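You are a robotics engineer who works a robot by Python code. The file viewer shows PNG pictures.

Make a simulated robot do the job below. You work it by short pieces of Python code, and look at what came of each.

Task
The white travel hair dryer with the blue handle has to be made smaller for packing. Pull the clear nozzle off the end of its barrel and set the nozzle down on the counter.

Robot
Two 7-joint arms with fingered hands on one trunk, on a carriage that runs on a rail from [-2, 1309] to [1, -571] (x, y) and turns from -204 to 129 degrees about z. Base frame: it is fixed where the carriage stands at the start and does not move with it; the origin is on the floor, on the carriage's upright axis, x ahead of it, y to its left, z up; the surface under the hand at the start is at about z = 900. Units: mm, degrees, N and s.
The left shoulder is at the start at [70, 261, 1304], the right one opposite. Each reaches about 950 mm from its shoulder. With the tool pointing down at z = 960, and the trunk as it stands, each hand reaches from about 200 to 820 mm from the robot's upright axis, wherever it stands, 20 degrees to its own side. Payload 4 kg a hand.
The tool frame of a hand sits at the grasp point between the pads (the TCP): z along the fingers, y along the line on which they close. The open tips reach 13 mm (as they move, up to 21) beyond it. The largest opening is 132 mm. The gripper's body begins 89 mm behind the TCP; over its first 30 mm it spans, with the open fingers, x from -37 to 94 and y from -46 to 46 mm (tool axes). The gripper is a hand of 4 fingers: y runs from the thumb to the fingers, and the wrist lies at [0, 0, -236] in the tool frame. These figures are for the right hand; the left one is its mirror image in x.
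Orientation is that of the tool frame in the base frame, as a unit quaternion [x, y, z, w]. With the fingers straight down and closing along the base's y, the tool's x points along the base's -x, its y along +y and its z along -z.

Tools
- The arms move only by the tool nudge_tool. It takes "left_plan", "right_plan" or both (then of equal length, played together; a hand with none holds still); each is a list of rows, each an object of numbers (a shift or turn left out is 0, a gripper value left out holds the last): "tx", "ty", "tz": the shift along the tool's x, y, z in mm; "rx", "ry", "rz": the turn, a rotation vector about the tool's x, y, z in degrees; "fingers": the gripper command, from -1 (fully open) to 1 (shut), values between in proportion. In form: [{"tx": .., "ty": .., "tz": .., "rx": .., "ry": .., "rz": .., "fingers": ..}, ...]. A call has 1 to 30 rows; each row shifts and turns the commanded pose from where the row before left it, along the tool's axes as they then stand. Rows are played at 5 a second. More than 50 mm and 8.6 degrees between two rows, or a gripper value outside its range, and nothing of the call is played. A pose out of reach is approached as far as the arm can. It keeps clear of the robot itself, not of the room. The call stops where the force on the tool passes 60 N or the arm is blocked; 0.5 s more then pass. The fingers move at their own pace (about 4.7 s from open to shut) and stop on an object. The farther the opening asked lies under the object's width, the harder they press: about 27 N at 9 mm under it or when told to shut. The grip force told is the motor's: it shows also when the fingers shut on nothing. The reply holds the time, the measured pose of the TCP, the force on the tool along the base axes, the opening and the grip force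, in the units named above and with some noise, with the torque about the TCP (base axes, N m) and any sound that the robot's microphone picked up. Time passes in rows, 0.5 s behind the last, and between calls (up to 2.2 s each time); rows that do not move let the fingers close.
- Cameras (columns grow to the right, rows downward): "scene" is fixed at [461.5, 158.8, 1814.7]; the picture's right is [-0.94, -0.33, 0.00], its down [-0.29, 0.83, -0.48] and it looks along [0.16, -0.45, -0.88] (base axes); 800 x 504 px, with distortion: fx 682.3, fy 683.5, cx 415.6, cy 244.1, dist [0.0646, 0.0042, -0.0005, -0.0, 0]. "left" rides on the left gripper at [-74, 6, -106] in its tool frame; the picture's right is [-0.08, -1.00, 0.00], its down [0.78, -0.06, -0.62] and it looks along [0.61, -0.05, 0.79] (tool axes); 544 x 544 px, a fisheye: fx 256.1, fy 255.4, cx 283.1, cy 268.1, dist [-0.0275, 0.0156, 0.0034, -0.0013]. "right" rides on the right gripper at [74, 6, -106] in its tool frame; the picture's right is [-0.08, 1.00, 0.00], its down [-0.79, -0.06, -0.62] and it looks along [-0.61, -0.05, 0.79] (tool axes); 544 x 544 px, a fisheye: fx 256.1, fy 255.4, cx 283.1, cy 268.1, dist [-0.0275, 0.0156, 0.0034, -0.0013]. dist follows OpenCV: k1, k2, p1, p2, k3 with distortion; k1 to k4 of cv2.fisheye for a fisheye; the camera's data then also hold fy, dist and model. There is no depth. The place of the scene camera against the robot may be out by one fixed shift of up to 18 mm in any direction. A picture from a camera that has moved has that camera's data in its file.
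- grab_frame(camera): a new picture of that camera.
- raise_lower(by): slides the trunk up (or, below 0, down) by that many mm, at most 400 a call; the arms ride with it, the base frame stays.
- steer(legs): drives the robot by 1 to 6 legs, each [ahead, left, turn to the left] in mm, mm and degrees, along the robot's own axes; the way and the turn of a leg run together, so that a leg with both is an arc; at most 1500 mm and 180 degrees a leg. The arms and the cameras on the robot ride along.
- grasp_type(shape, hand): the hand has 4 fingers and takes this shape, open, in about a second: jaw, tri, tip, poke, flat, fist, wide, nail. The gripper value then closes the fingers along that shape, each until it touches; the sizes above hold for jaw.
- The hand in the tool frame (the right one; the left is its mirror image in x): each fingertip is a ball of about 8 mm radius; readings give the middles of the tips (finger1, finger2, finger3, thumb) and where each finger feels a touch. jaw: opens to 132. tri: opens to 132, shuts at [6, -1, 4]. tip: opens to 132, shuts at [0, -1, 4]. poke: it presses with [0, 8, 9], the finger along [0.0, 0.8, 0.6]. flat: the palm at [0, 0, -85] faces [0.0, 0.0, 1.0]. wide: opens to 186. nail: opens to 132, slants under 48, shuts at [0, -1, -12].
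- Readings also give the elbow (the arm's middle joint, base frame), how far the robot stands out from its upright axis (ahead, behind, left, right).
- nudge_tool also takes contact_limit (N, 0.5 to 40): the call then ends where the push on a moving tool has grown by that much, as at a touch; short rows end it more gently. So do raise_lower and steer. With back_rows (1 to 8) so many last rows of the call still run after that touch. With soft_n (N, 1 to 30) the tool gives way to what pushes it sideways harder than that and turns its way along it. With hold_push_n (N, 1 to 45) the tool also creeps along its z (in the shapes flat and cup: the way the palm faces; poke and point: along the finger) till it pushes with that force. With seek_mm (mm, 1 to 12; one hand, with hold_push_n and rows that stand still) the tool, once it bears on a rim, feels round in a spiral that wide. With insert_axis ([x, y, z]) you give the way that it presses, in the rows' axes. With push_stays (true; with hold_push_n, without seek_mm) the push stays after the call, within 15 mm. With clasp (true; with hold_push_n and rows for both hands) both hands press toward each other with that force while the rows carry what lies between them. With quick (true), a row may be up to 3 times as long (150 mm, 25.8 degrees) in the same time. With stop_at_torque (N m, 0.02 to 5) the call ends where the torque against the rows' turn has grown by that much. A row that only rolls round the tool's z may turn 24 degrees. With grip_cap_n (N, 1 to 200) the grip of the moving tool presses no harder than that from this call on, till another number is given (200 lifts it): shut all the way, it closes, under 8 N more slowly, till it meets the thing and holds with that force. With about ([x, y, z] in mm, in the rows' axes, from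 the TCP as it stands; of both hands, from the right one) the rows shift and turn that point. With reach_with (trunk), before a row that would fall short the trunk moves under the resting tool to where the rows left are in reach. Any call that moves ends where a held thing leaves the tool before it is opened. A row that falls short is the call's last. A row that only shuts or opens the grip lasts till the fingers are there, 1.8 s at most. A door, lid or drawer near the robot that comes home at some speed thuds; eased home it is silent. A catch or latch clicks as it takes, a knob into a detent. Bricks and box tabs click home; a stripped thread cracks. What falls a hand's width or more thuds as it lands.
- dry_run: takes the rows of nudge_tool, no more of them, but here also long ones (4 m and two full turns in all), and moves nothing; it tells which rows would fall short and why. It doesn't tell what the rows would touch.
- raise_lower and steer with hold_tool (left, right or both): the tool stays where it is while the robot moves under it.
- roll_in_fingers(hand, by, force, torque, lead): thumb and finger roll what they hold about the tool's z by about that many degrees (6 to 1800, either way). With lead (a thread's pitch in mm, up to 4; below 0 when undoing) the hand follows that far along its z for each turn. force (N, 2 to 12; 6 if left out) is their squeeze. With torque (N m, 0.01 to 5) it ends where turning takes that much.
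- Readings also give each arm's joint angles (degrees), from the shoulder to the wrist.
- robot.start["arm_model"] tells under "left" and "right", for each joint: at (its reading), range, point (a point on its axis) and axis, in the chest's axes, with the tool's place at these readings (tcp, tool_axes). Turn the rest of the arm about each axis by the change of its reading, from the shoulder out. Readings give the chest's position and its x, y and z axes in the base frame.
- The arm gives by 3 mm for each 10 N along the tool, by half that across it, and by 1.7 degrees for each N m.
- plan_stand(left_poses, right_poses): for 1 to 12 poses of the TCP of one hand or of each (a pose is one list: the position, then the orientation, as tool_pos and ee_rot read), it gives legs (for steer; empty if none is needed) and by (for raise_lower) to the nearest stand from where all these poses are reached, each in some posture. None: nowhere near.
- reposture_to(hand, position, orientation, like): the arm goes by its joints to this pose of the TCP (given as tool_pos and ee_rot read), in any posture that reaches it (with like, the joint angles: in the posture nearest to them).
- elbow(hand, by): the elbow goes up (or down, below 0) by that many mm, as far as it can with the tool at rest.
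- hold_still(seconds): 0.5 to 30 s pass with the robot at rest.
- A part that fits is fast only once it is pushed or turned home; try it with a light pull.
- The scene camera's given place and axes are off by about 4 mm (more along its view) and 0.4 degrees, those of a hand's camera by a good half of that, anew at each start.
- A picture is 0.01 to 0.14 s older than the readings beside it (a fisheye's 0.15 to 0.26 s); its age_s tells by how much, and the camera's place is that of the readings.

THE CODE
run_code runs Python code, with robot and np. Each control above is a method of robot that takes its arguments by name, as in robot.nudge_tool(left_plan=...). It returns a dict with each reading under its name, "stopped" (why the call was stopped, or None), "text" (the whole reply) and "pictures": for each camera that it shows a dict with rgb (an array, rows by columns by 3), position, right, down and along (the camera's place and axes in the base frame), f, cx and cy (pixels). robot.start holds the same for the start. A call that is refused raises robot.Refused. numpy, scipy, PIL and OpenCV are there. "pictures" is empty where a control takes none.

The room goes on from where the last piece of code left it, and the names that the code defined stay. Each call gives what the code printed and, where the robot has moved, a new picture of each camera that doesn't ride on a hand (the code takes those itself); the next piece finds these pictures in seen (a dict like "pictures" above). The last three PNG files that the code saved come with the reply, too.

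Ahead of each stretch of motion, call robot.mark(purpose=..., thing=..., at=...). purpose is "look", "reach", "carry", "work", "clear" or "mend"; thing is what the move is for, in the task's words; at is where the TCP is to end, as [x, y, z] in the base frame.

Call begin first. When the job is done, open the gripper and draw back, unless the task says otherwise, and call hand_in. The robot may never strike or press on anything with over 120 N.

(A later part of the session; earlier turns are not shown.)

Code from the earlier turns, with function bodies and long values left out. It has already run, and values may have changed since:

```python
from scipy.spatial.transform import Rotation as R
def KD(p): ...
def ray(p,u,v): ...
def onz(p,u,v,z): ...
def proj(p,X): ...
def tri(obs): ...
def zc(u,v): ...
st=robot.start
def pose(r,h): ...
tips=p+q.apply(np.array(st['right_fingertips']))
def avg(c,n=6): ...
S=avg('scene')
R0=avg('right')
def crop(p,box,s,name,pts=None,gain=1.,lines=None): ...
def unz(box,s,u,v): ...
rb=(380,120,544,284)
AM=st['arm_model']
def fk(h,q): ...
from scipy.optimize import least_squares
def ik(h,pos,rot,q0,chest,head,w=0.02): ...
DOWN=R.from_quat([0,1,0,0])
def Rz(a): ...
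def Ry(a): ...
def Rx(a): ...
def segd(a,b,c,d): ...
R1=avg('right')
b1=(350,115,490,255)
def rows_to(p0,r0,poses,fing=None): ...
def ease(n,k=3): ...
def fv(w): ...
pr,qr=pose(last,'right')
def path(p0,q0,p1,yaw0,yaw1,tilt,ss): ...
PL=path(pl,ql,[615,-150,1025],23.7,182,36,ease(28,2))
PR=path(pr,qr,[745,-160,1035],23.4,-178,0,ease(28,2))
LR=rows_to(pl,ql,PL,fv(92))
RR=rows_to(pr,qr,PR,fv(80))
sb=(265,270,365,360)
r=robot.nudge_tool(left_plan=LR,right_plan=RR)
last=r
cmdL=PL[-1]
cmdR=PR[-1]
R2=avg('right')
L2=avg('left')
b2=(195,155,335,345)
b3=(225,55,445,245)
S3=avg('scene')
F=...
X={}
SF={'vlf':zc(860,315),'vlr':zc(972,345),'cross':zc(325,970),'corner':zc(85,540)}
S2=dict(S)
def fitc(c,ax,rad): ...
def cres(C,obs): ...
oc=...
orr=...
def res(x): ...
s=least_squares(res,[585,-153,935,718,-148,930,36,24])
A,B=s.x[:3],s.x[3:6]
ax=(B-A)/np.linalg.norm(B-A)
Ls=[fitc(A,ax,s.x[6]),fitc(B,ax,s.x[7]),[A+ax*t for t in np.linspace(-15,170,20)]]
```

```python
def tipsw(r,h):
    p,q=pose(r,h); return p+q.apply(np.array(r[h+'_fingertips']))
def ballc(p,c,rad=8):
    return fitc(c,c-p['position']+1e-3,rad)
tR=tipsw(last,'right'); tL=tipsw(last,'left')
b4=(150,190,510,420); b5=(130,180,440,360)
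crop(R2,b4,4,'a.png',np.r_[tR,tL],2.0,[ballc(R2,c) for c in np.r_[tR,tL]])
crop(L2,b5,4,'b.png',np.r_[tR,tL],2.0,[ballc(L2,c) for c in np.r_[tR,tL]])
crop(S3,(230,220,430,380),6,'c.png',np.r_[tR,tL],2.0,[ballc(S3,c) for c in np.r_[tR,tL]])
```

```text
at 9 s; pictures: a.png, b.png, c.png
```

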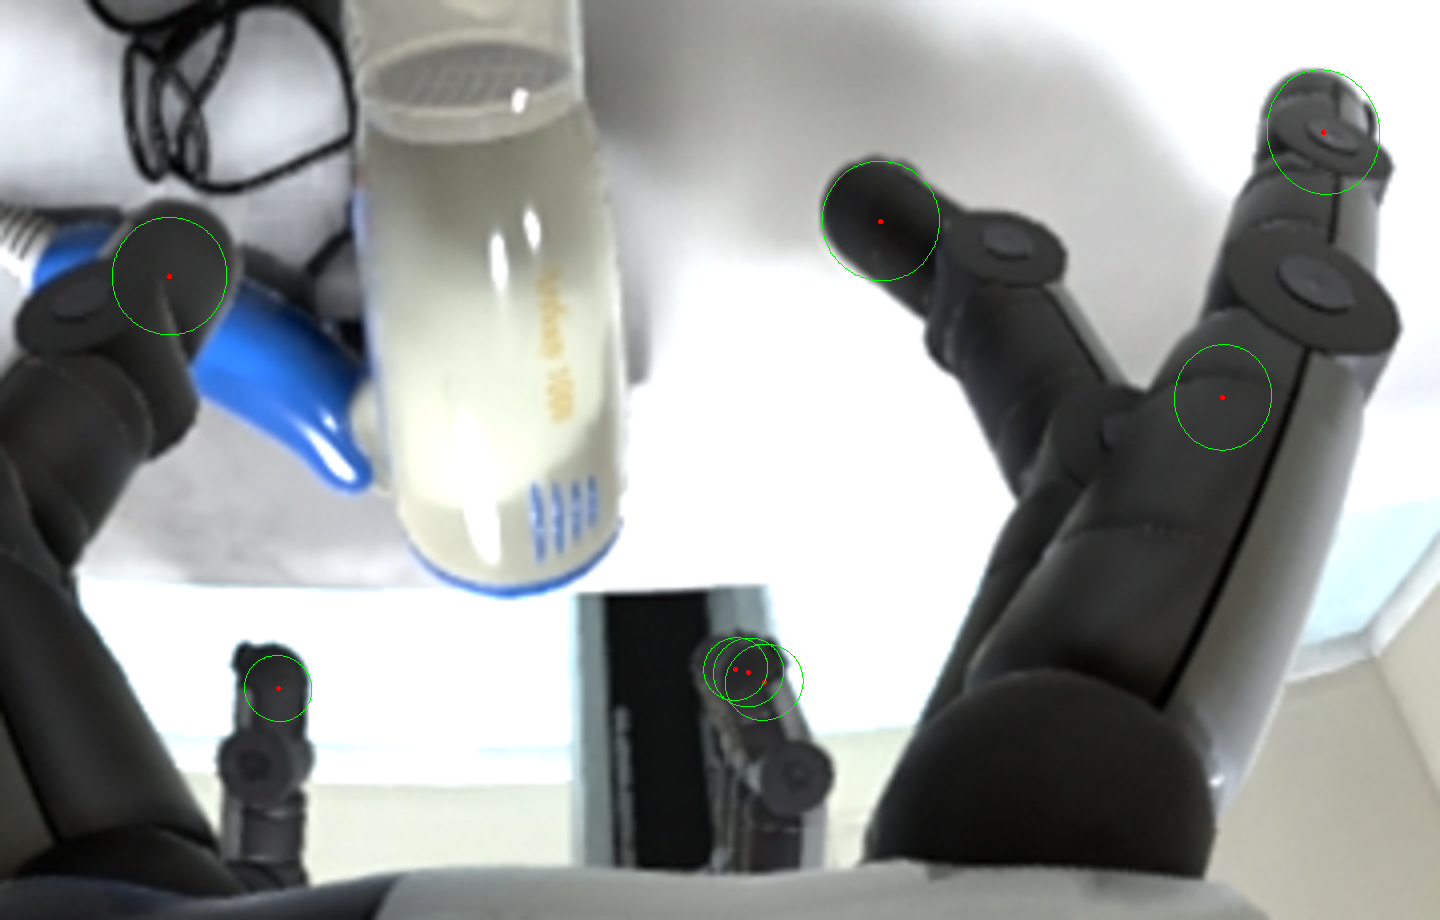

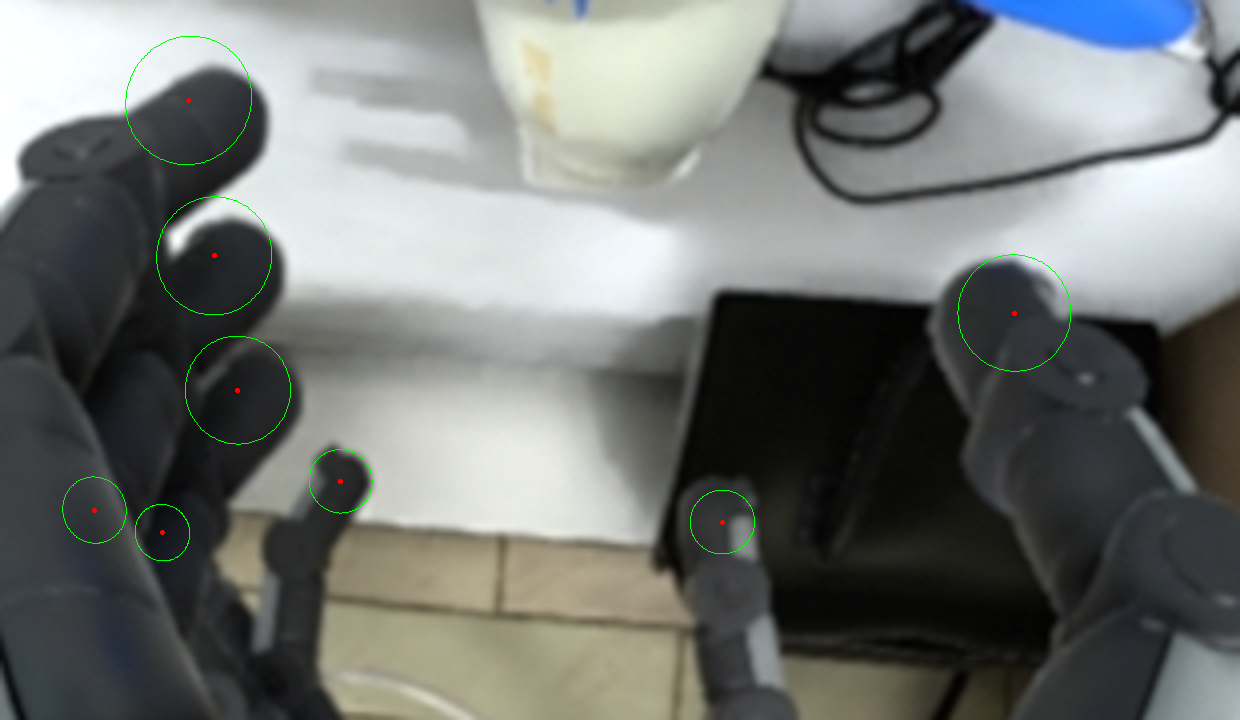

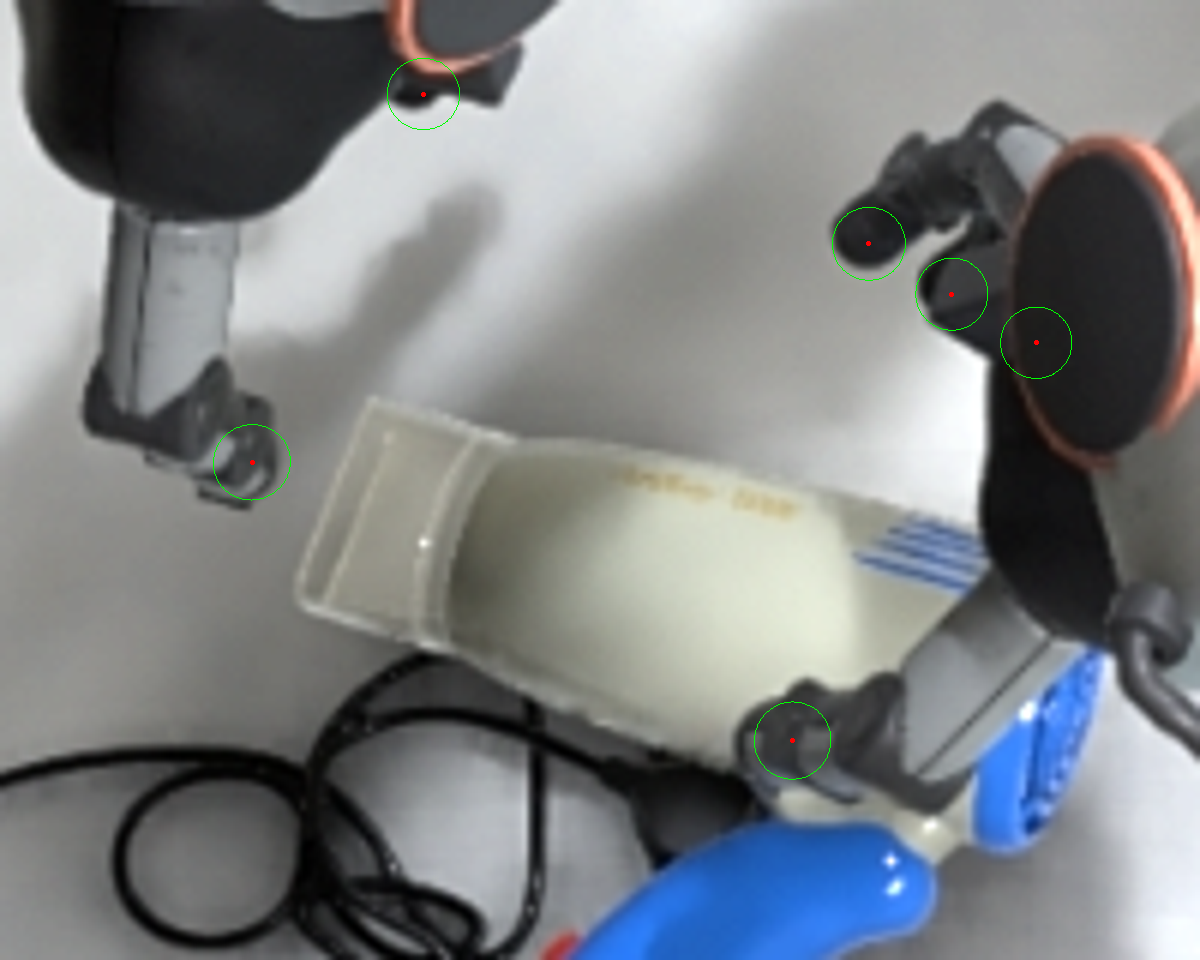

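```python
cams={'S':S,'R0':R0,'R1':R1,'R2':R2,'L2':L2}
def adj(p,d):
    M=np.array([p['right'],p['down'],p['along']]).T
    q=dict(p); q['position']=p['position']+M@d[:3]; M2=M@R.from_rotvec(np.radians(d[3:])).as_matrix()
    q['right'],q['down'],q['along']=M2.T; return q
s4=(230,220,430,380)
OB={'vlf':{'R0':unz(rb,7,430,512),'R1':unz(b1,8,615,480),'R2':unz(b2,7,620,1090),'L2':unz(b3,6,302,778),'S':zc(860,315)},
'vlr':{'R0':unz(rb,7,455,365),'R1':unz(b1,8,700,318),'R2':unz(b2,7,632,1232),'L2':unz(b3,6,312,603),'S':zc(972,345)},
'vsf':{'R0':unz(rb,7,355,462),'R1':unz(b1,8,543,402),'R2':unz(b2,7,720,1080),'L2':unz(b3,6,177,685)},
'grille':{'R0':unz(rb,7,420,212),'L2':unz(b3,6,445,222)},
'cross':{'R0':unz(rb,7,800,720),'R2':(116,223),'L2':unz(b3,6,1270,905),'S':zc(325,970)},
'corner':{'R2':(162.3,117.8),'L2':unz(b3,6,715,1050),'S':zc(85,540)},
'txt':{'R1':unz(b1,8,510,537),'R2':unz(b2,7,668,985),'L2':unz(b3,6,235,815),'S':unz(sb,12,1175,425)},
'tipm':{'S':unz(s4,6,378,402),'R2':unz(b2,7,692,140),'R1':unz(b1,8,135,955)},
'tipp':{'S':unz(s4,6,300,598),'R2':unz(b2,7,283,165),'R1':unz(b1,8,335,1035)},
}
fixed=[('R2',tR[1],unz(b4,4,876,213)),('R2',tR[3],unz(b4,4,172,265)),('R2',tL[3],unz(b4,4,272,680)),('L2',tR[1],unz(b5,4,338,483)),('L2',tR[3],unz(b5,4,717,517)),
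       ('L2',tL[1],unz(b5,4,226,272)),('L2',tL[3],unz(b5,4,1000,322)),('S',tL[2],unz(s4,6,866,234)),('S',tR[3],unz(s4,6,243,455)),
       ('S',tips[1],unz((390,100),8,372,540))]
keys=list(OB)
def getc(x):
    return {'S':adj(S,x[0:6]),'R0':adj(R0,x[6:12]+x[18:24]),'R1':adj(R1,x[6:12]+x[24:30]),'R2':adj(R2,x[6:12]),'L2':adj(L2,x[12:18])}
sig=np.r_[[10]*3,[.4]*3,[2.5]*3,[.3]*3,[2.5]*3,[.3]*3,[2]*3,[.2]*3,[1.5]*3,[.2]*3]
def res(x):
    C=getc(x);Xs=x[30:].reshape(-1,3);o=[x[:30]/sig]
    for k,Xk in zip(keys,Xs):
        for c,uv in OB[k].items(): o.append((proj(C[c],Xk)[0]-uv)/(2 if k in('cross','tipm','tipp','corner','grille') else .6))
    for c,Xk,uv in fixed: o.append((proj(C[c],Xk)[0]-uv)/2)
    return np.concatenate(o)
x0=np.r_[np.zeros(30),np.concatenate([tri([(cams[c],*uv) for c,uv in OB[k].items()])[0] for k in keys])]
s=least_squares(res,x0,loss='soft_l1'); xb=s.x; C=getc(xb)
print(xb[:30].reshape(-1,6)); print(dict(zip(keys,xb[30:].reshape(-1,3)))); print(s.fun[30:])
oc=[(C['R2'],oc[0][1]),(C['S'],oc[1][1]),(C['R1'],oc[2][1])]
orr=[(C['L2'],orr[0][1]),(C['R1'],orr[1][1]),(C['R0'],orr[2][1]),(C['S'],orr[3][1])]
of=[(C['R2'],[np.array(unz(b2,7,*x)) for x in [(313,400),(380,335),(460,308),(560,298),(650,318),(700,365),(650,412),(560,438),(460,445),(380,437)]]),
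    (C['S'],[np.array(unz(s4,6,*x)) for x in [(482,432),(450,468),(425,540),(414,600),(420,638)]])]
def res2(x):
    a,b=x[:3],x[3:6];u=(b-a)/np.linalg.norm(b-a); return cres(fitc(a,u,x[6]),orr)+cres(fitc(b,u,x[7]),oc)+cres(fitc(b+u*x[8],u,x[9]),of)
s=least_squares(res2,[585,-153,935,718,-148,930,36,25,6,25]); print(s.x,s.fun)
A,B=s.x[:3],s.x[3:6]; ax=(B-A)/np.linalg.norm(B-A); print(np.degrees(np.arctan2(ax[1],ax[0])),np.degrees(np.arcsin(ax[2])))
s5=(265,270,425,400)
for k,uv in {'bracket front':(630,545),'bracket front2':(660,603),'h1':(620,612),'h2':(560,640),'h3':(500,683),'h4':(440,740),'plug':(560,580)}.items(): print(k,[onz(C['S'],*unz(s5,7,*uv),z) for z in (915,935)])
print('hinge top',tri([(C['S'],*unz(s5,7,797,668)),(C['L2'],*unz(b3,6,850,480)),(C['R2'],*unz(b2,7,290,1080))]))
```

```text
[[ 4.   2.9 -4.  -0.1  0.2 -0.1]
 [ 0.3  1.1 -1.  -0.1  0.3  0. ]
 [ 0.4 -1.4 -4.4 -0.   0.   0.1]
 [ 0.1  0.4  0.1 -0.  -0.   0. ]
 [ 1.3  0.9  0.  -0.1  0.1  0.1]]
{'vlf': array([ 626.8, -156.1,  968.4]), 'vlr': array([ 595.6, -157.1,  970.1]), 'vsf': array([ 620.9, -170.7,  961.3]), 'grille': array([ 573. , -148.8,  937.4]), 'cross': array([706.3,  40.2, 905.6]), 'corner': array([816.7, -48. , 901.9]), 'txt': array([ 643.4, -163.8,  963.2]), 'tipm': array([ 753.1, -169.7,  932.3]), 'tipp': array([ 752.1, -119.3,  930.5])}
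[-0.3 -0.2 -0.6  0.4 -0.2  0.4  0.3 -0.   0.2 -0.3  0.2 -0.5 -0.1  0.6
  0.3  0.1  0.  -0.2 -0.3 -0.2  0.2  1.   0.  -0.6 -0.3 -0.  -0.2 -0.1
 -0.1 -0.1  0.   0.1 -0.7 -0.1  1.   0.9 -0.4  0.3 -1.   0.8 -0.3 -0.4
  0.1  0.   0.9 -0.1  1.5 -0.1  0.4 -0.6 -0.2  0.1  0.1  0.4  0.5  0.
  0.  -0.2  0.2  0.3 -0.1 -0.3 -0.1 -0.1  0.3 -0.4 -0.5 -0.3 -0.8  0.1
  0.2  0.1  0.7  0.1  0.2  0.9 -0.4 -0.4  0.   0.1  0.3  0.2 -0.4  0.4
 -0.1 -0.3]
[ 584.4 -148.3  938.   715.  -145.2  930.3   34.1   24.8    7.1   25.5] [0.1 0.3 0.4 0.6 0.1 1.1 1.  0.  0.3 0.1 0.4 0.1 0.2 0.1 0.7 0.3 0.8 0.1
 0.  0.2 0.1 0.1 0.2 0.6 0.4 0.4 0.6 0.4 0.3 0.2 0.  0.5 0.7 0.2 0.4 0.6
 0.1 0.4 0.6 0.3 0.4 0.4 0.  0.2 0.4 0.6 0.1 0.3 0.4]
1.3437345522609554 -3.3418727085735385
bracket front [array([ 641.2, -119.5,  915. ]), array([ 637.1, -113.3,  935. ])]
bracket front2 [array([ 631.1, -110.4,  915. ]), array([ 627.3, -104.3,  935. ])]
h1 [array([ 637.9, -106. ,  915. ]), array([ 633.9, -100.1,  935. ])]
h2 [array([646.8, -96.9, 915. ]), array([642.6, -91.1, 935. ])]
h3 [array([654.6, -85. , 915. ]), array([650.2, -79.5, 935. ])]
h4 [array([661.2, -70.6, 915. ]), array([656.6, -65.5, 935. ])]
plug [array([ 651.5, -108.2,  915. ]), array([ 647.2, -102.3,  935. ])]
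hinge top (array([ 597.5, -100. ,  937.7]), [np.float64(0.22088001493187126), np.float64(0.7865525443341747), np.float64(0.8781123081110267)])
at 9 s; pictures: none, as the robot has not moved
```

```python
def intool(cam,p,q):
    c=dict(cam); c['position']=q.inv().apply(cam['position']-p)
    for k in ('right','down','along'): c[k]=q.inv().apply(cam[k])
    return c
c1=intool(C['S'],*pose(st,'right')); c2=intool(C['S'],pr,qr); c3=intool(C['S'],*pose(last,'right')); c4=intool(C['S'],*pose(last,'left'))
print(tri([(c1,410,19),(c2,309,34)]),tri([(c1,410,45),(c2,313,63)]))
for z in (-100,-115,-130,-145): print(z,onz(c1,410,19,z),onz(c1,410,45,z),onz(c3,317,228,z),onz(c3,313,237,z),onz(c4,383.5,270,z))
def onx(p,u,v,x):
    o,d=ray(p,u,v); return o+d*(x-o[0])/d[0]
print(onx(C['L2'],*unz(b3,6,150,208),576),onx(C['L2'],*unz(b3,6,735,320),574.5))
crop(S,(390,0,560,110),7,'a.png',None,2.2)
```

```text
(array([ -54. ,   11.9, -152.1]), [np.float64(0.7235592660986319), np.float64(0.7235592660986433)]) (array([ -55.8,    8.2, -109.3]), [np.float64(0.8953064921974796), np.float64(0.8953064921975887)])
-100 [ -72.5  -38.9 -100. ] [ -59.2   -1.6 -100. ] [ -54.9    9.  -100. ] [ -54.9   -3.4 -100. ] [  53.8   -2.5 -100. ]
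-115 [ -67.1  -24.  -115. ] [ -54.1   12.3 -115. ] [ -59.8    1.5 -115. ] [ -59.8  -10.6 -115. ] [  60.6   -9.5 -115. ]
-130 [ -61.7   -9.1 -130. ] [ -49.1   26.2 -130. ] [ -64.8   -6.  -130. ] [ -64.7  -17.9 -130. ] [  67.5  -16.5 -130. ]
-145 [ -56.3    5.8 -145. ] [ -44.1   40.2 -145. ] [ -69.7  -13.6 -145. ] [ -69.6  -25.1 -145. ] [  74.3  -23.6 -145. ]
[ 576.  -176.8  934.7] [ 574.5 -121.2  943.9]
at 9 s; pictures: a.png
```

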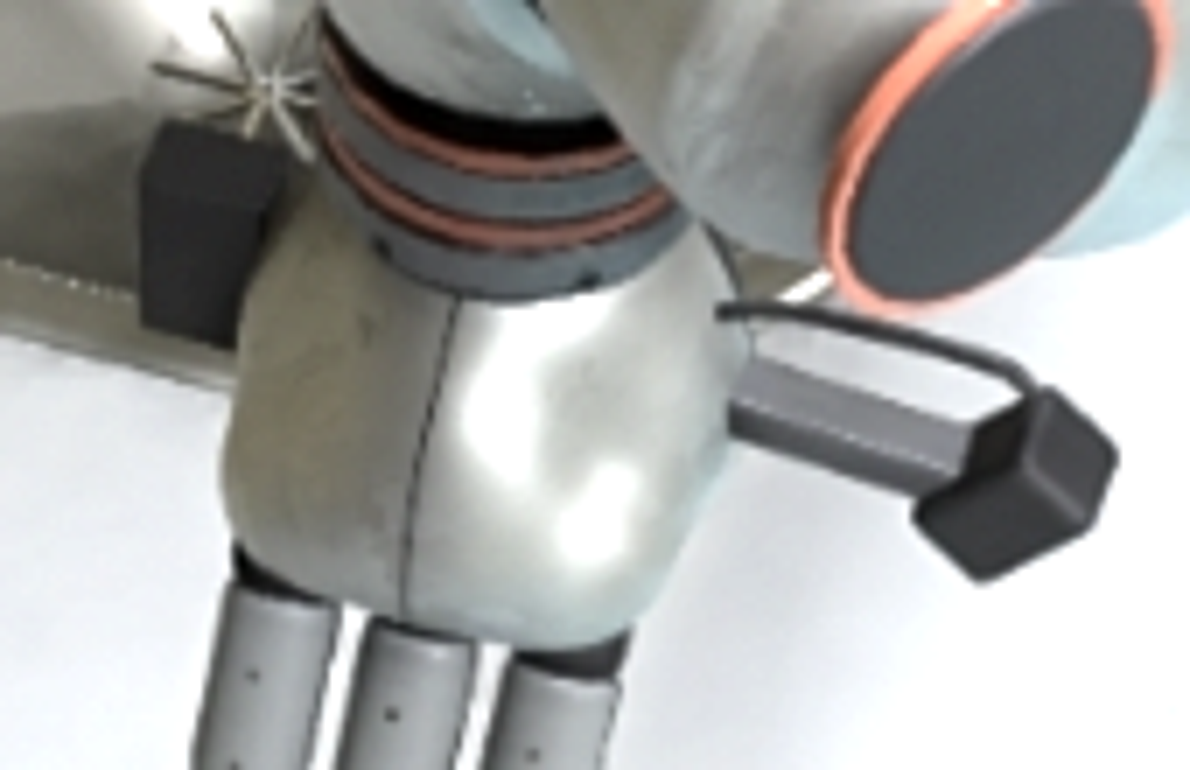

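```python
def wr(r,h,q=None):
    q=np.array(r[h+'_joint angles']) if q is None else q
    Rc=np.array(r['chest axes']).T; ch=np.array(r['chest position'])
    a,b,pts=fk(h,q); pts=pts@Rc.T+ch; z=Rc@b[:,2]; f=pts[5]-pts[4]; f/=np.linalg.norm(f); n=np.cross(f,z); n/=np.linalg.norm(n)
    return pts,f,n
for h,uv,uv2 in (('left',(413,268),(548,268)),('right',(316,210),(205,115))):
    pts,f,n=wr(last,h); print(h,pts[4],pts[5],f*100,n*100)
    for t in (-100,-75,-50,0,50,75,100): print('  ',t,proj(C['S'],pts[5]+t*n))
GL=(np.array([664,-147,936.]),Rz(1.3)*Ry(-34)*Rz(180)*DOWN)
GR=(np.array([736,-144,934.]),Rz(1.3)*Ry(3)*Rx(-6)*Rz(180)*DOWN)
print(GR[1].apply([0,0,1])*100,GR[1].apply([0,1,0])*100,GR[1].apply([1,0,0])*100)
ch=np.array(last['chest position'])
W={}
for h,G in (('left',GL),('right',GR)):
    q,er,pts=ik(h,*G,np.array(last[h+'_joint angles']),ch,23.6); pts,f,n=wr(last,h,q); W[h]=(pts,f,n); print(h,q,er,pts[4],pts[5],n*100)
print(segd(W['left'][0][4],W['left'][0][5],W['right'][0][4],W['right'][0][5]))
from scipy.spatial.transform import Slerp
def line(a,b,ss):
    sl=Slerp([0,1],R.concatenate([a[1],b[1]])); return [(a[0]+(b[0]-a[0])*s,sl(min(1,s))) for s in ss]
print(robot.dry_run(left_plan=rows_to(*cmdL,line(cmdL,GL,ease(10,2))),right_plan=rows_to(*cmdR,line(cmdR,GR,ease(10,2))))['text'])
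```

```text
left [ 395.8   70.2 1229.1] [ 476.5 -148.9 1216.1] [ 34.5 -93.7  -5.6] [78.5 25.6 56.4]
   -100 [[571.4 293.5]]
   -75 [[554.  287.4]]
   -50 [[536.1 281. ]]
   0 [[498.5 267.7]]
   50 [[458.1 253.5]]
   75 [[436.8 245.9]]
   100 [[414.7 238.1]]
right [ 602.5 -341.6 1236.5] [ 744.9 -159.6 1272. ] [60.9 77.8 15.2] [-78.8  61.6   0.1]
   -100 [[199.7  83.4]]
   -75 [[210.2  99.6]]
   -50 [[220.9 116.2]]
   0 [[243.2 150.7]]
   50 [[266.7 187.2]]
   75 [[278.9 206.2]]
   100 [[291.5 225.8]]
[ -5.  -10.6 -99.3] [  2.8 -99.4  10.4] [99.8  2.3 -5.2]
left [  71.    -8.9  -84.7   57.9 -136.1   63.5  141. ] 0.005642214943359299 [ 408.1   44.5 1172.3] [ 531.8 -149.7 1132. ] [76.5 37.9 52.2]
right [ 70.9  17.1 -76.   59.7  70.2 -94.4 152.9] 0.005423342008441955 [ 592.2 -293.1 1177.8] [ 747.6 -118.7 1168.7] [-74.7  66.4  -3.3]
146.97541107291747
every row is in reach
left fingertips at the last pose, as now bent (base frame): [[649.0, -200.0, 917.0], [668.0, -200.0, 930.0], [687.0, -200.0, 943.0], [664.0, -91.0, 932.0]]
right fingertips at the last pose, as now bent (base frame): [[762.0, -244.0, 956.0], [736.0, -191.0, 934.0], [716.0, -245.0, 958.0], [734.0, -95.0, 926.0]]
at 9 s; pictures: scene
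```

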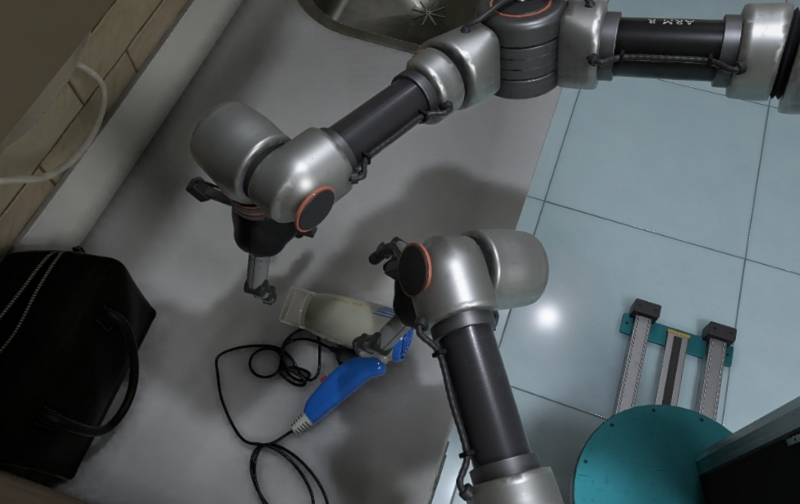

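```python
def fkax(h,q):
    m=AM[h]; Rm=np.eye(3); o=[]
    for i in range(7):
        a=np.array(m['axis'][i]);a=a/np.linalg.norm(a); o.append(Rm@a)
        Rm=Rm@R.from_rotvec(a*np.radians(q[i]-m['at'][i])).as_matrix()
    return np.array(o)
def geo(r,h,q=None):
    q=np.array(r[h+'_joint angles']) if q is None else q
    Rc=np.array(r['chest axes']).T; ch=np.array(r['chest position'])
    pts=fk(h,q)[2]@Rc.T+ch; axs=fkax(h,q)@Rc.T; n=axs[5]; off=(pts[4]-pts[5])@n
    return pts,n*np.sign(off),abs(off),axs
def cyl(a,b,rad):
    return np.concatenate([fitc(a+(b-a)*t,b-a,rad)[::8] for t in np.linspace(0,1,12)]+[fitc(b,b-a,rad/2)[::20]])
def cloud(r,h,q=None):
    pts,n,off,axs=geo(r,h,q); w=pts[5]
    return np.r_[cyl(w-45*n,w+(off+25)*n,42),cyl(w,w+(off+42)*n,27),cyl(pts[4],w+off*n,36)]
from scipy.spatial.distance import cdist
for h in ('left','right'): print(geo(last,h)[1:3])
cl,cr=cloud(last,'left'),cloud(last,'right'); print(cdist(cl,cr).min())
S3=dict(C['S'],rgb=S3['rgb']); crop(S3,(170,30,570,500),2,'a.png',np.r_[cl,cr],1.5)
for tl,rl,tr,rr in [(34,0,3,-6),(37,0,3,-6),(37,0,8,-6),(37,0,10,-4),(37,0,12,-6),(37,-4,10,-6),(37,4,10,-6),(37,0,10,0)]:
    ql_,e1,_=ik('left',GL[0],Rz(1.3)*Rx(rl)*Ry(-tl)*Rz(180)*DOWN,np.array(last['left_joint angles']),ch,23.6)
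    Q=Rz(1.3)*Rx(rr)*Ry(tr)*Rz(180)*DOWN
    qr_,e2,_=ik('right',GR[0],Q,np.array(last['right_joint angles']),ch,23.6)
    qr2,e3,_=ik('right',GR[0]+[30,0,0],Q,qr_,ch,23.6)
    print(tl,rl,tr,rr,round(cdist(cloud(last,'left',ql_),cloud(last,'right',qr_)).min()),qr_,qr2,round(e3,1))
```

```text
(array([0.7, 0.5, 0.5]), np.float64(64.74314462323933))
(array([-0.9,  0.4,  0. ]), np.float64(64.75585266203048))
70.9341916573962
34 0 3 -6 16 [ 70.9  17.1 -75.9  59.7  70.2 -94.4 153.2] [ 73.5  11.4 -77.1  44.6  70.9 -91.6 144.7] 0.0
37 0 3 -6 22 [ 70.9  17.1 -75.9  59.7  70.2 -94.4 153.2] [ 73.5  11.4 -77.1  44.6  70.9 -91.6 144.7] 0.0
37 0 8 -6 33 [ 72.2  13.4 -75.1  50.2  73.6 -96.2 147.9] [ 78.5   1.5 -89.1  21.4  86.1 -89.2 132.8] 1.3
37 0 10 -4 41 [ 72.3  13.1 -73.8  47.9  75.2 -96.1 145.7] [ 78.7   2.3 -88.7  21.1  88.6 -89.1 131.5] 3.7
37 0 12 -6 36 [ 73.8   8.9 -74.9  39.1  76.  -97.4 142. ] [ 78.9   1.9 -90.2  21.1  89.4 -90.1 132.1] 10.8
37 -4 10 -6 45 [ 72.9  11.4 -74.9  45.3  74.8 -96.9 145.2] [ 78.9   1.7 -90.9  21.1  89.  -89.4 132.4] 6.0
37 4 10 -6 27 [ 72.9  11.4 -74.9  45.3  74.8 -96.9 145.2] [ 78.9   1.7 -90.9  21.1  89.  -89.4 132.4] 6.0
37 0 10 0 52 [ 71.1  16.1 -71.7  52.4  76.2 -94.3 146.1] [ 76.1   5.5 -75.3  26.2  78.7 -90.7 131.9] 0.1
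at 9 s; pictures: a.png
```

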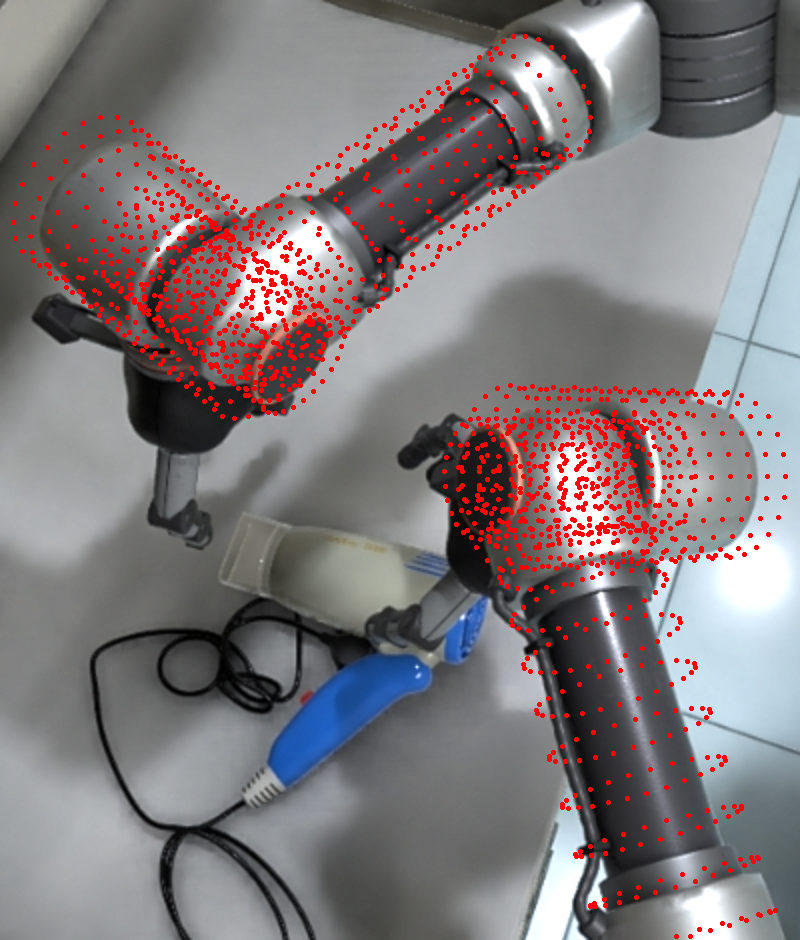

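```python
GL=(np.array([666,-147,937.]),Rz(1.3)*Rx(-2)*Ry(-37)*Rz(180)*DOWN)
GR=(np.array([736,-144,934.]),Rz(1.3)*Rx(-4)*Ry(6)*Rz(180)*DOWN)
ML=(GL[0]+[-14,0,26],GL[1]); MR=(GR[0]+[2,0,26],GR[1])
robot.mark(purpose="reach",thing="clear nozzle (right hand) and the dryer's barrel (left hand)",at=[736,-144,934])
ss=ease(7,2)
r=robot.nudge_tool(left_plan=rows_to(*cmdL,line(cmdL,ML,ss),fv(84)),right_plan=rows_to(*cmdR,line(cmdR,MR,ss),fv(72))); last=r
cmdL,cmdR=ML,MR
print(r['text'])
def shot():
    return adj(avg('right',4),xb[6:12]),adj(avg('left',4),xb[12:18])
R3,L3=shot()
Ls=[fitc(A,ax,34.1),fitc(B,ax,24.8),fitc(B+7.1*ax,ax,25.5)]
crop(R3,(90,80,490,440),3,'a.png',[B+ax*t for t in (0,10,20,30,38)],1.6,Ls)
crop(L3,(90,60,490,420),3,'b.png',None,1.6,Ls)
```

```text
t: 10.9
left_tool_pos: [650.7, -145.5, 962.1]
left_ee_rot: [0.948, 0.017, 0.317, 0.013]
left_contact_force: [0.2, 0.6, 0.4]
left_wrist_torque: [-0.05, 0.02, 0.02]
left_gripper_width: 82.0
left_grasp_force: 0.0
left_shape: jaw
left_fingertips: [[-22.8, 49.1, 5.1], [0.3, 49.7, 6.0], [23.3, 49.3, 6.1], [-0.2, -52.1, 3.0]]
left_joint angles: [72.9, -5.1, -85.3, 67.1, -137.1, 64.8, 147.1]
left_elbow: [309.8, 118.8, 1199.3]
right_tool_pos: [737.3, -142.9, 959.8]
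right_ee_rot: [0.998, 0.012, -0.054, 0.034]
right_contact_force: [-0.3, -0.4, -0.3]
right_wrist_torque: [-0.02, 0.0, -0.03]
right_gripper_width: 72.2
right_grasp_force: 0.0
right_shape: tip
right_fingertips: [[23.0, 101.1, -10.8], [0.1, 43.4, 5.4], [-23.0, 101.3, -10.8], [0.2, -46.0, 3.5]]
right_joint angles: [73.2, 17.3, -74.1, 58.1, 74.4, -96.8, 151.0]
right_elbow: [524.5, -377.1, 1206.8]
left joints allow a turn about the tool's z of: [330.0, -40.0]
right joints allow a turn about the tool's z of: [20.0, -320.0]
trunk travel left (down, up): [-781.0, 159.0]
robot x, y, heading: [0.5, -228.5, 23.9]
stands out: [818.0, 332.0, 1652.0, 554.0]
chest position: [0.6, -229.3, 1304.5]
chest axes: [[0.9162, 0.4008, 0.0], [-0.4008, 0.9162, -0.0002], [0.0, 0.0002, 1.0]]
at 11 s; pictures: scene, a.png, b.png
```

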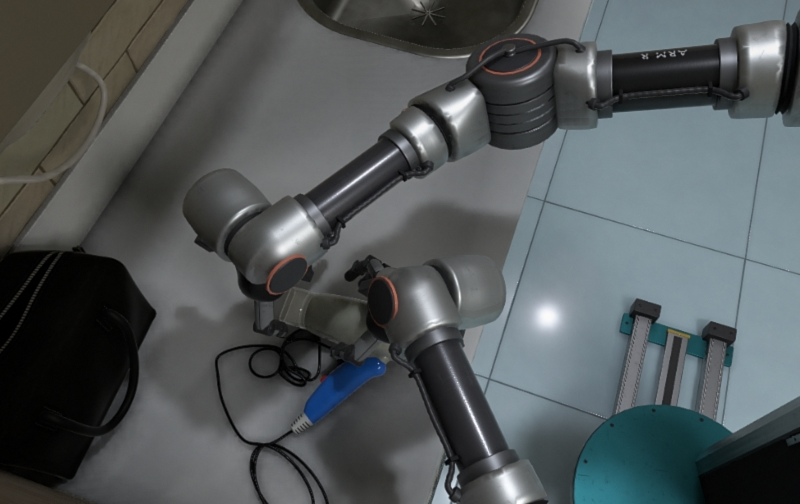

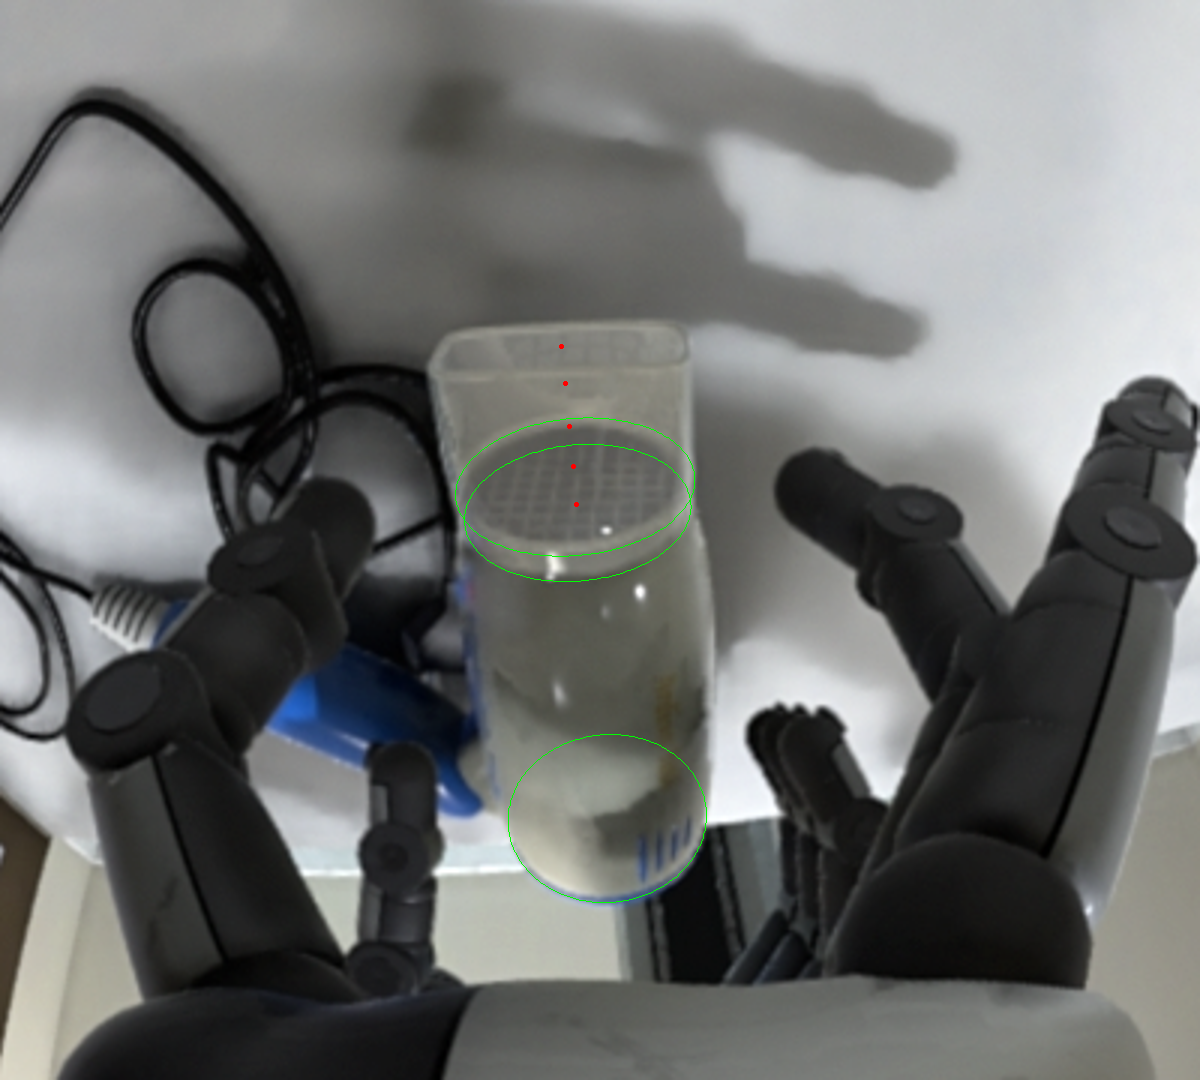

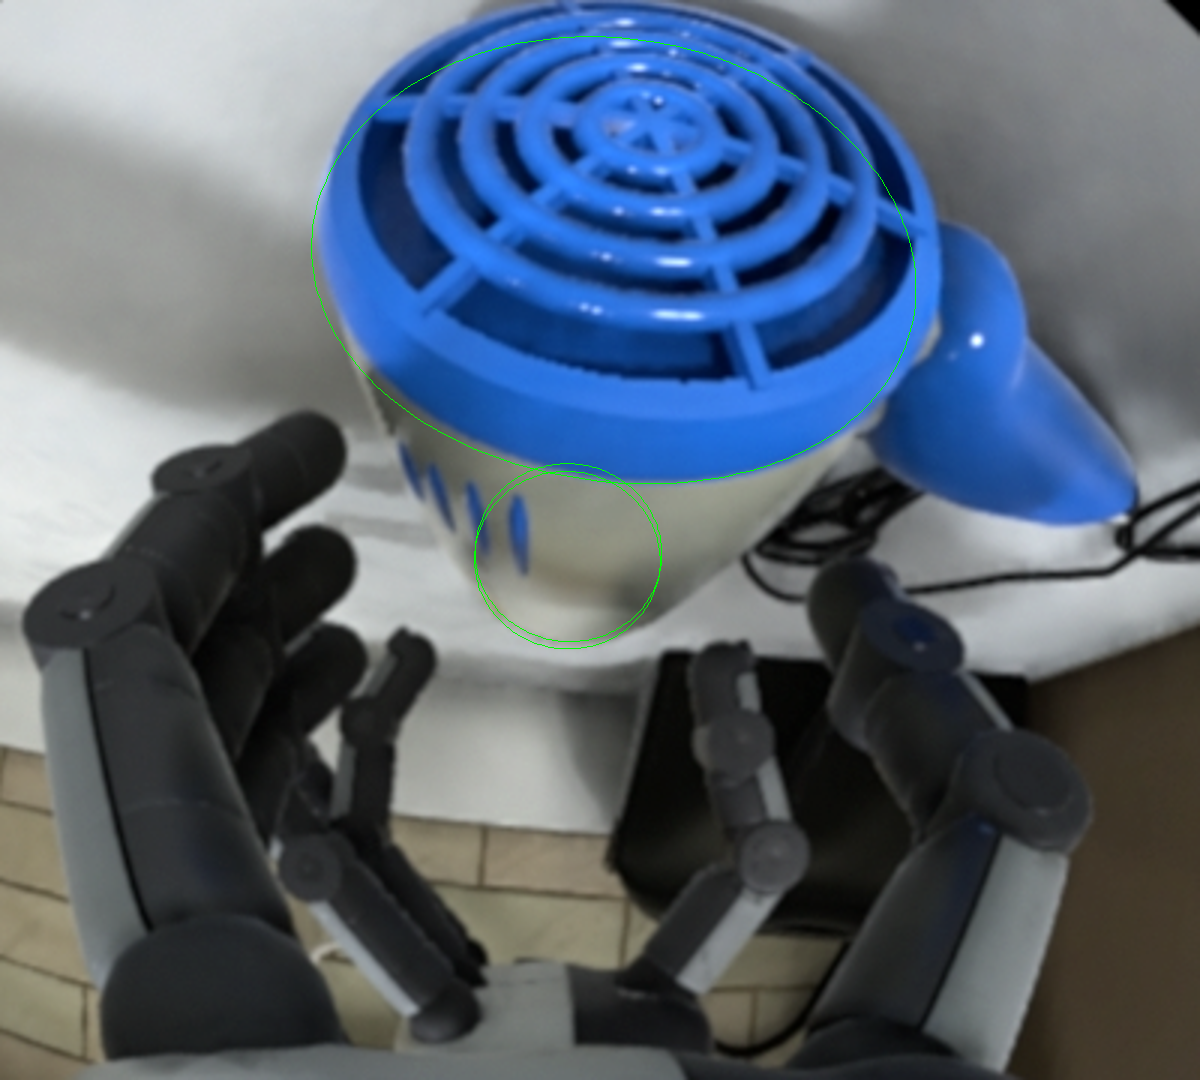

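```python
GL=(np.array([667,-148.3,937.5]),GL[1]); GR=(np.array([736.5,-146,934.]),GR[1])
ss=ease(6,1)
r=robot.nudge_tool(left_plan=rows_to(*cmdL,line(cmdL,GL,ss)),right_plan=rows_to(*cmdR,line(cmdR,GR,ss)),contact_limit=6); last=r
def brief(r):
    print('t',r['t'],'stopped',r['stopped'])
    for l in r['text'].split('\n'):
        if not any(l.startswith(k) for k in ('t:','trunk','robot x','stands','chest axes','left joints','right joints')): print(' ',l)
brief(r)
if not r['stopped']:
    cmdL,cmdR=GL,GR
    robot.mark(purpose="reach",thing="the dryer's barrel",at=list(GL[0]))
    r=robot.nudge_tool(left_plan=[{'fingers':fv(45)}]); last=r; brief(r)
R4,L4=shot()
crop(R4,(90,80,490,440),3,'a.png',[B+ax*t for t in (0,10,20,30,38)],1.6,Ls)
crop(L4,(60,40,520,440),2,'b.png',None,1.6,Ls)
```

```text
t 12.6 stopped None
  left_tool_pos: [667.2, -147.8, 935.9]
  left_ee_rot: [0.948, 0.017, 0.317, 0.013]
  left_contact_force: [0.2, -1.2, -0.1]
  left_wrist_torque: [0.0, 0.03, 0.03]
  left_gripper_width: 82.0
  left_grasp_force: 0.1
  left_shape: jaw
  left_fingertips: [[-22.8, 49.1, 5.1], [0.3, 49.7, 6.0], [23.3, 49.3, 6.1], [-0.2, -52.1, 3.0]]
  left_joint angles: [70.7, -7.5, -85.5, 60.3, -138.1, 60.8, 144.4]
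  left_elbow: [307.3, 100.8, 1186.8]
  right_tool_pos: [735.0, -145.0, 935.0]
  right_ee_rot: [0.998, 0.011, -0.054, 0.034]
  right_contact_force: [0.4, 0.5, -0.2]
  right_wrist_torque: [0.0, 0.0, -0.03]
  right_gripper_width: 72.2
  right_grasp_force: 0.0
  right_shape: tip
  right_fingertips: [[23.0, 101.1, -10.8], [0.1, 43.4, 5.4], [-23.0, 101.3, -10.8], [0.2, -46.0, 3.5]]
  right_joint angles: [71.2, 16.8, -74.4, 56.7, 73.1, -94.6, 150.1]
  right_elbow: [518.9, -374.2, 1194.8]
  chest position: [0.7, -229.5, 1304.6]
t 14.1 stopped None
  left_tool_pos: [667.2, -147.7, 935.4]
  left_ee_rot: [0.948, 0.017, 0.317, 0.013]
  left_contact_force: [-0.7, -0.1, -0.2]
  left_mean force: [0.2, -0.01, 0.05]
  left_wrist_torque: [-0.04, -0.01, -0.07]
  left_gripper_width: 51.0
  left_grasp_force: 20.7
  left_shape: jaw
  left_fingertips: [[-23.6, 31.6, 4.7], [0.3, 35.3, 5.1], [23.7, 28.6, 3.9], [0.1, -36.7, 3.8]]
  left_touch: [[-21.8, 27.0, 3.4], [0.3, 29.9, 4.1], [20.7, 25.2, 6.9], [-1.1, -28.8, 3.0]]
  left_joint angles: [70.6, -7.4, -85.5, 60.4, -138.1, 60.7, 144.4]
  left_elbow: [308.2, 105.5, 1184.2]
  right_tool_pos: [735.2, -144.9, 935.1]
  right_ee_rot: [0.998, 0.011, -0.054, 0.034]
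  right_contact_force: [0.1, 0.0, 0.6]
  right_mean force: [-0.1, 0.25, 0.38]
  right_wrist_torque: [-0.03, 0.01, -0.02]
  right_gripper_width: 72.2
  right_grasp_force: 0.1
  right_shape: tip
  right_fingertips: [[23.0, 101.1, -10.8], [0.1, 43.4, 5.4], [-23.0, 101.3, -10.8], [0.2, -46.0, 3.5]]
  right_joint angles: [71.2, 16.8, -74.4, 56.7, 73.1, -94.6, 150.1]
  right_elbow: [518.9, -374.2, 1194.8]
  chest position: [0.9, -229.5, 1304.6]
at 14 s; pictures: scene, a.png, b.png
```

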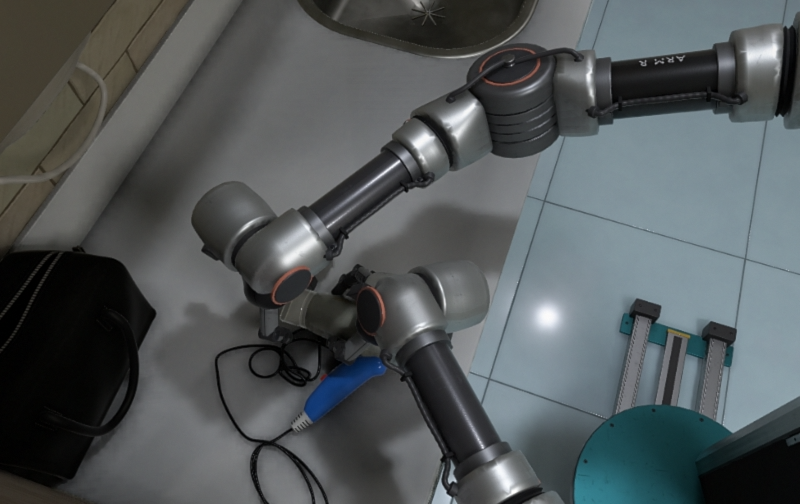

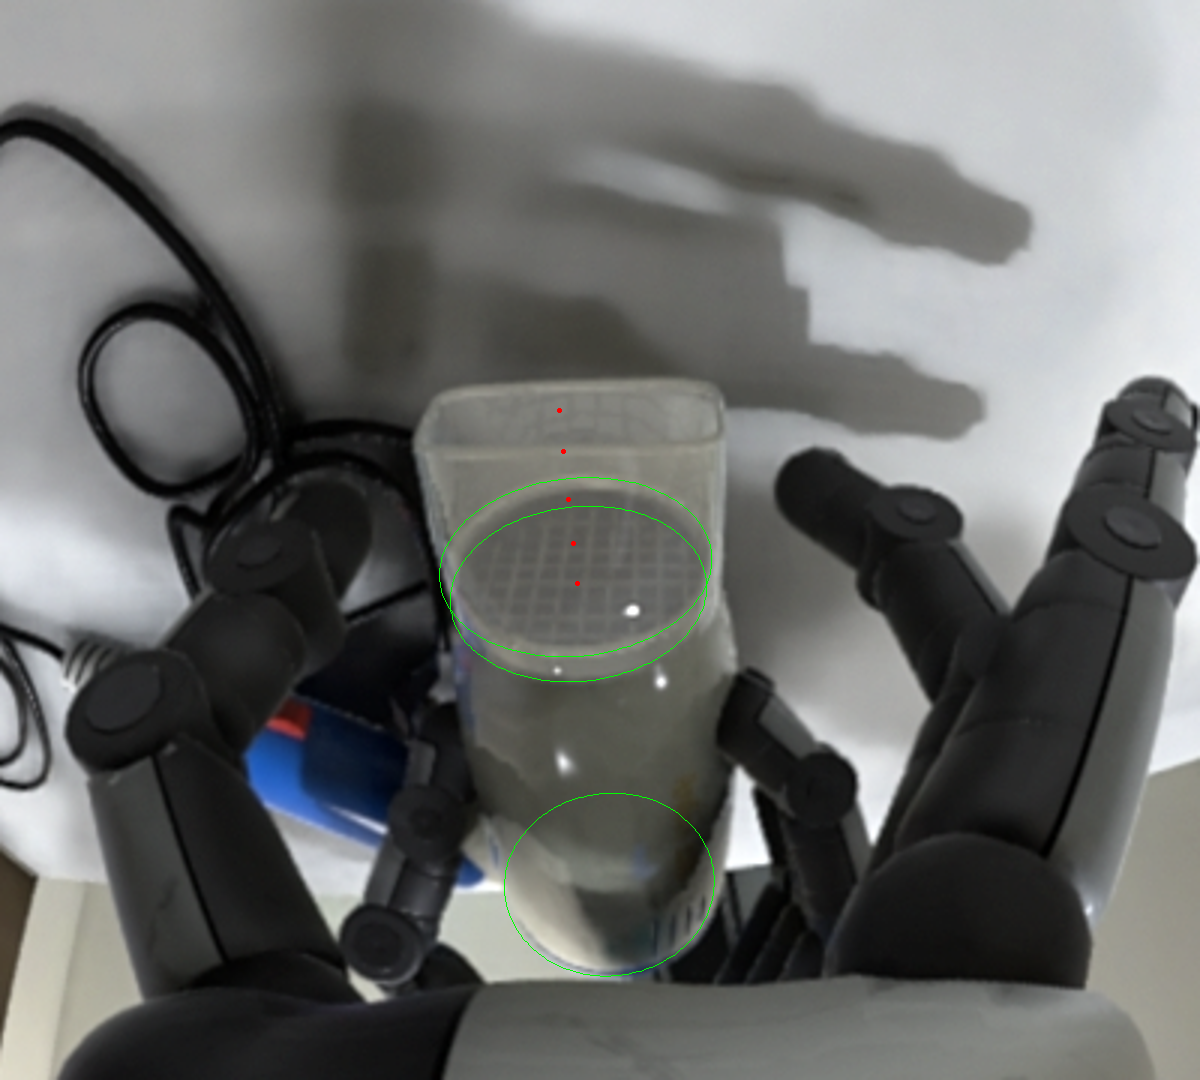

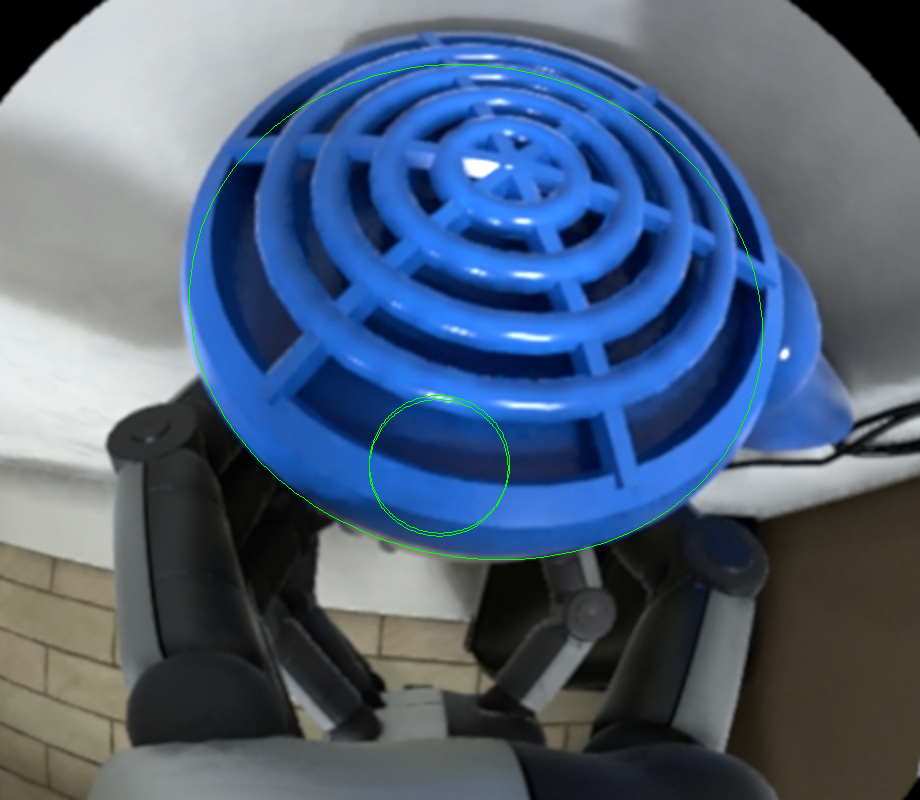

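```python
G2=(GR[0]+[0,-1.3,-0.5],GR[1])
robot.mark(purpose="reach",thing="clear nozzle",at=list(G2[0]))
rr=rows_to(*cmdR,[G2],fv(38))+[{'fingers':fv(37)}]
r=robot.nudge_tool(left_plan=[{'fingers':fv(38)}]*2,right_plan=rr); last=r; cmdR=G2; brief(r)
R5,L5=shot()
crop(R5,(90,80,490,440),3,'a.png',[B+ax*t for t in (0,10,20,30,38)],1.6,Ls)
```

```text
t 15.6 stopped None
  left_tool_pos: [667.2, -147.9, 935.5]
  left_ee_rot: [0.948, 0.017, 0.318, 0.013]
  left_contact_force: [0.0, -0.3, 0.8]
  left_wrist_torque: [-0.03, -0.07, -0.04]
  left_gripper_width: 50.2
  left_grasp_force: 26.9
  left_shape: jaw
  left_fingertips: [[-23.6, 31.6, 4.7], [-0.4, 34.5, 6.6], [23.3, 28.9, 4.3], [0.1, -36.7, 3.8]]
  left_touch: [[-22.2, 25.7, 2.5], [0.9, 30.0, 4.3], [20.7, 25.1, 7.4], [-1.0, -29.8, 3.5]]
  left_joint angles: [70.6, -7.4, -85.5, 60.5, -138.1, 60.6, 144.5]
  left_elbow: [308.2, 105.5, 1184.2]
  right_tool_pos: [734.8, -147.3, 933.4]
  right_ee_rot: [0.998, 0.011, -0.054, 0.034]
  right_contact_force: [0.3, 0.5, 0.3]
  right_wrist_torque: [0.01, 0.0, -0.03]
  right_gripper_width: 45.0
  right_grasp_force: 24.8
  right_shape: tip
  right_fingertips: [[22.7, 89.9, -2.1], [0.5, 29.4, 5.0], [-23.2, 89.9, -1.6], [-0.2, -32.9, 2.8]]
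  right_touch: [-, [0.3, 24.9, 5.5], -, [0.4, -27.0, 4.5]]
  right_joint angles: [71.1, 17.0, -74.4, 57.0, 73.0, -94.6, 150.2]
  right_elbow: [520.8, -376.1, 1192.4]
  chest position: [0.9, -229.5, 1304.6]
at 16 s; pictures: scene, a.png
```

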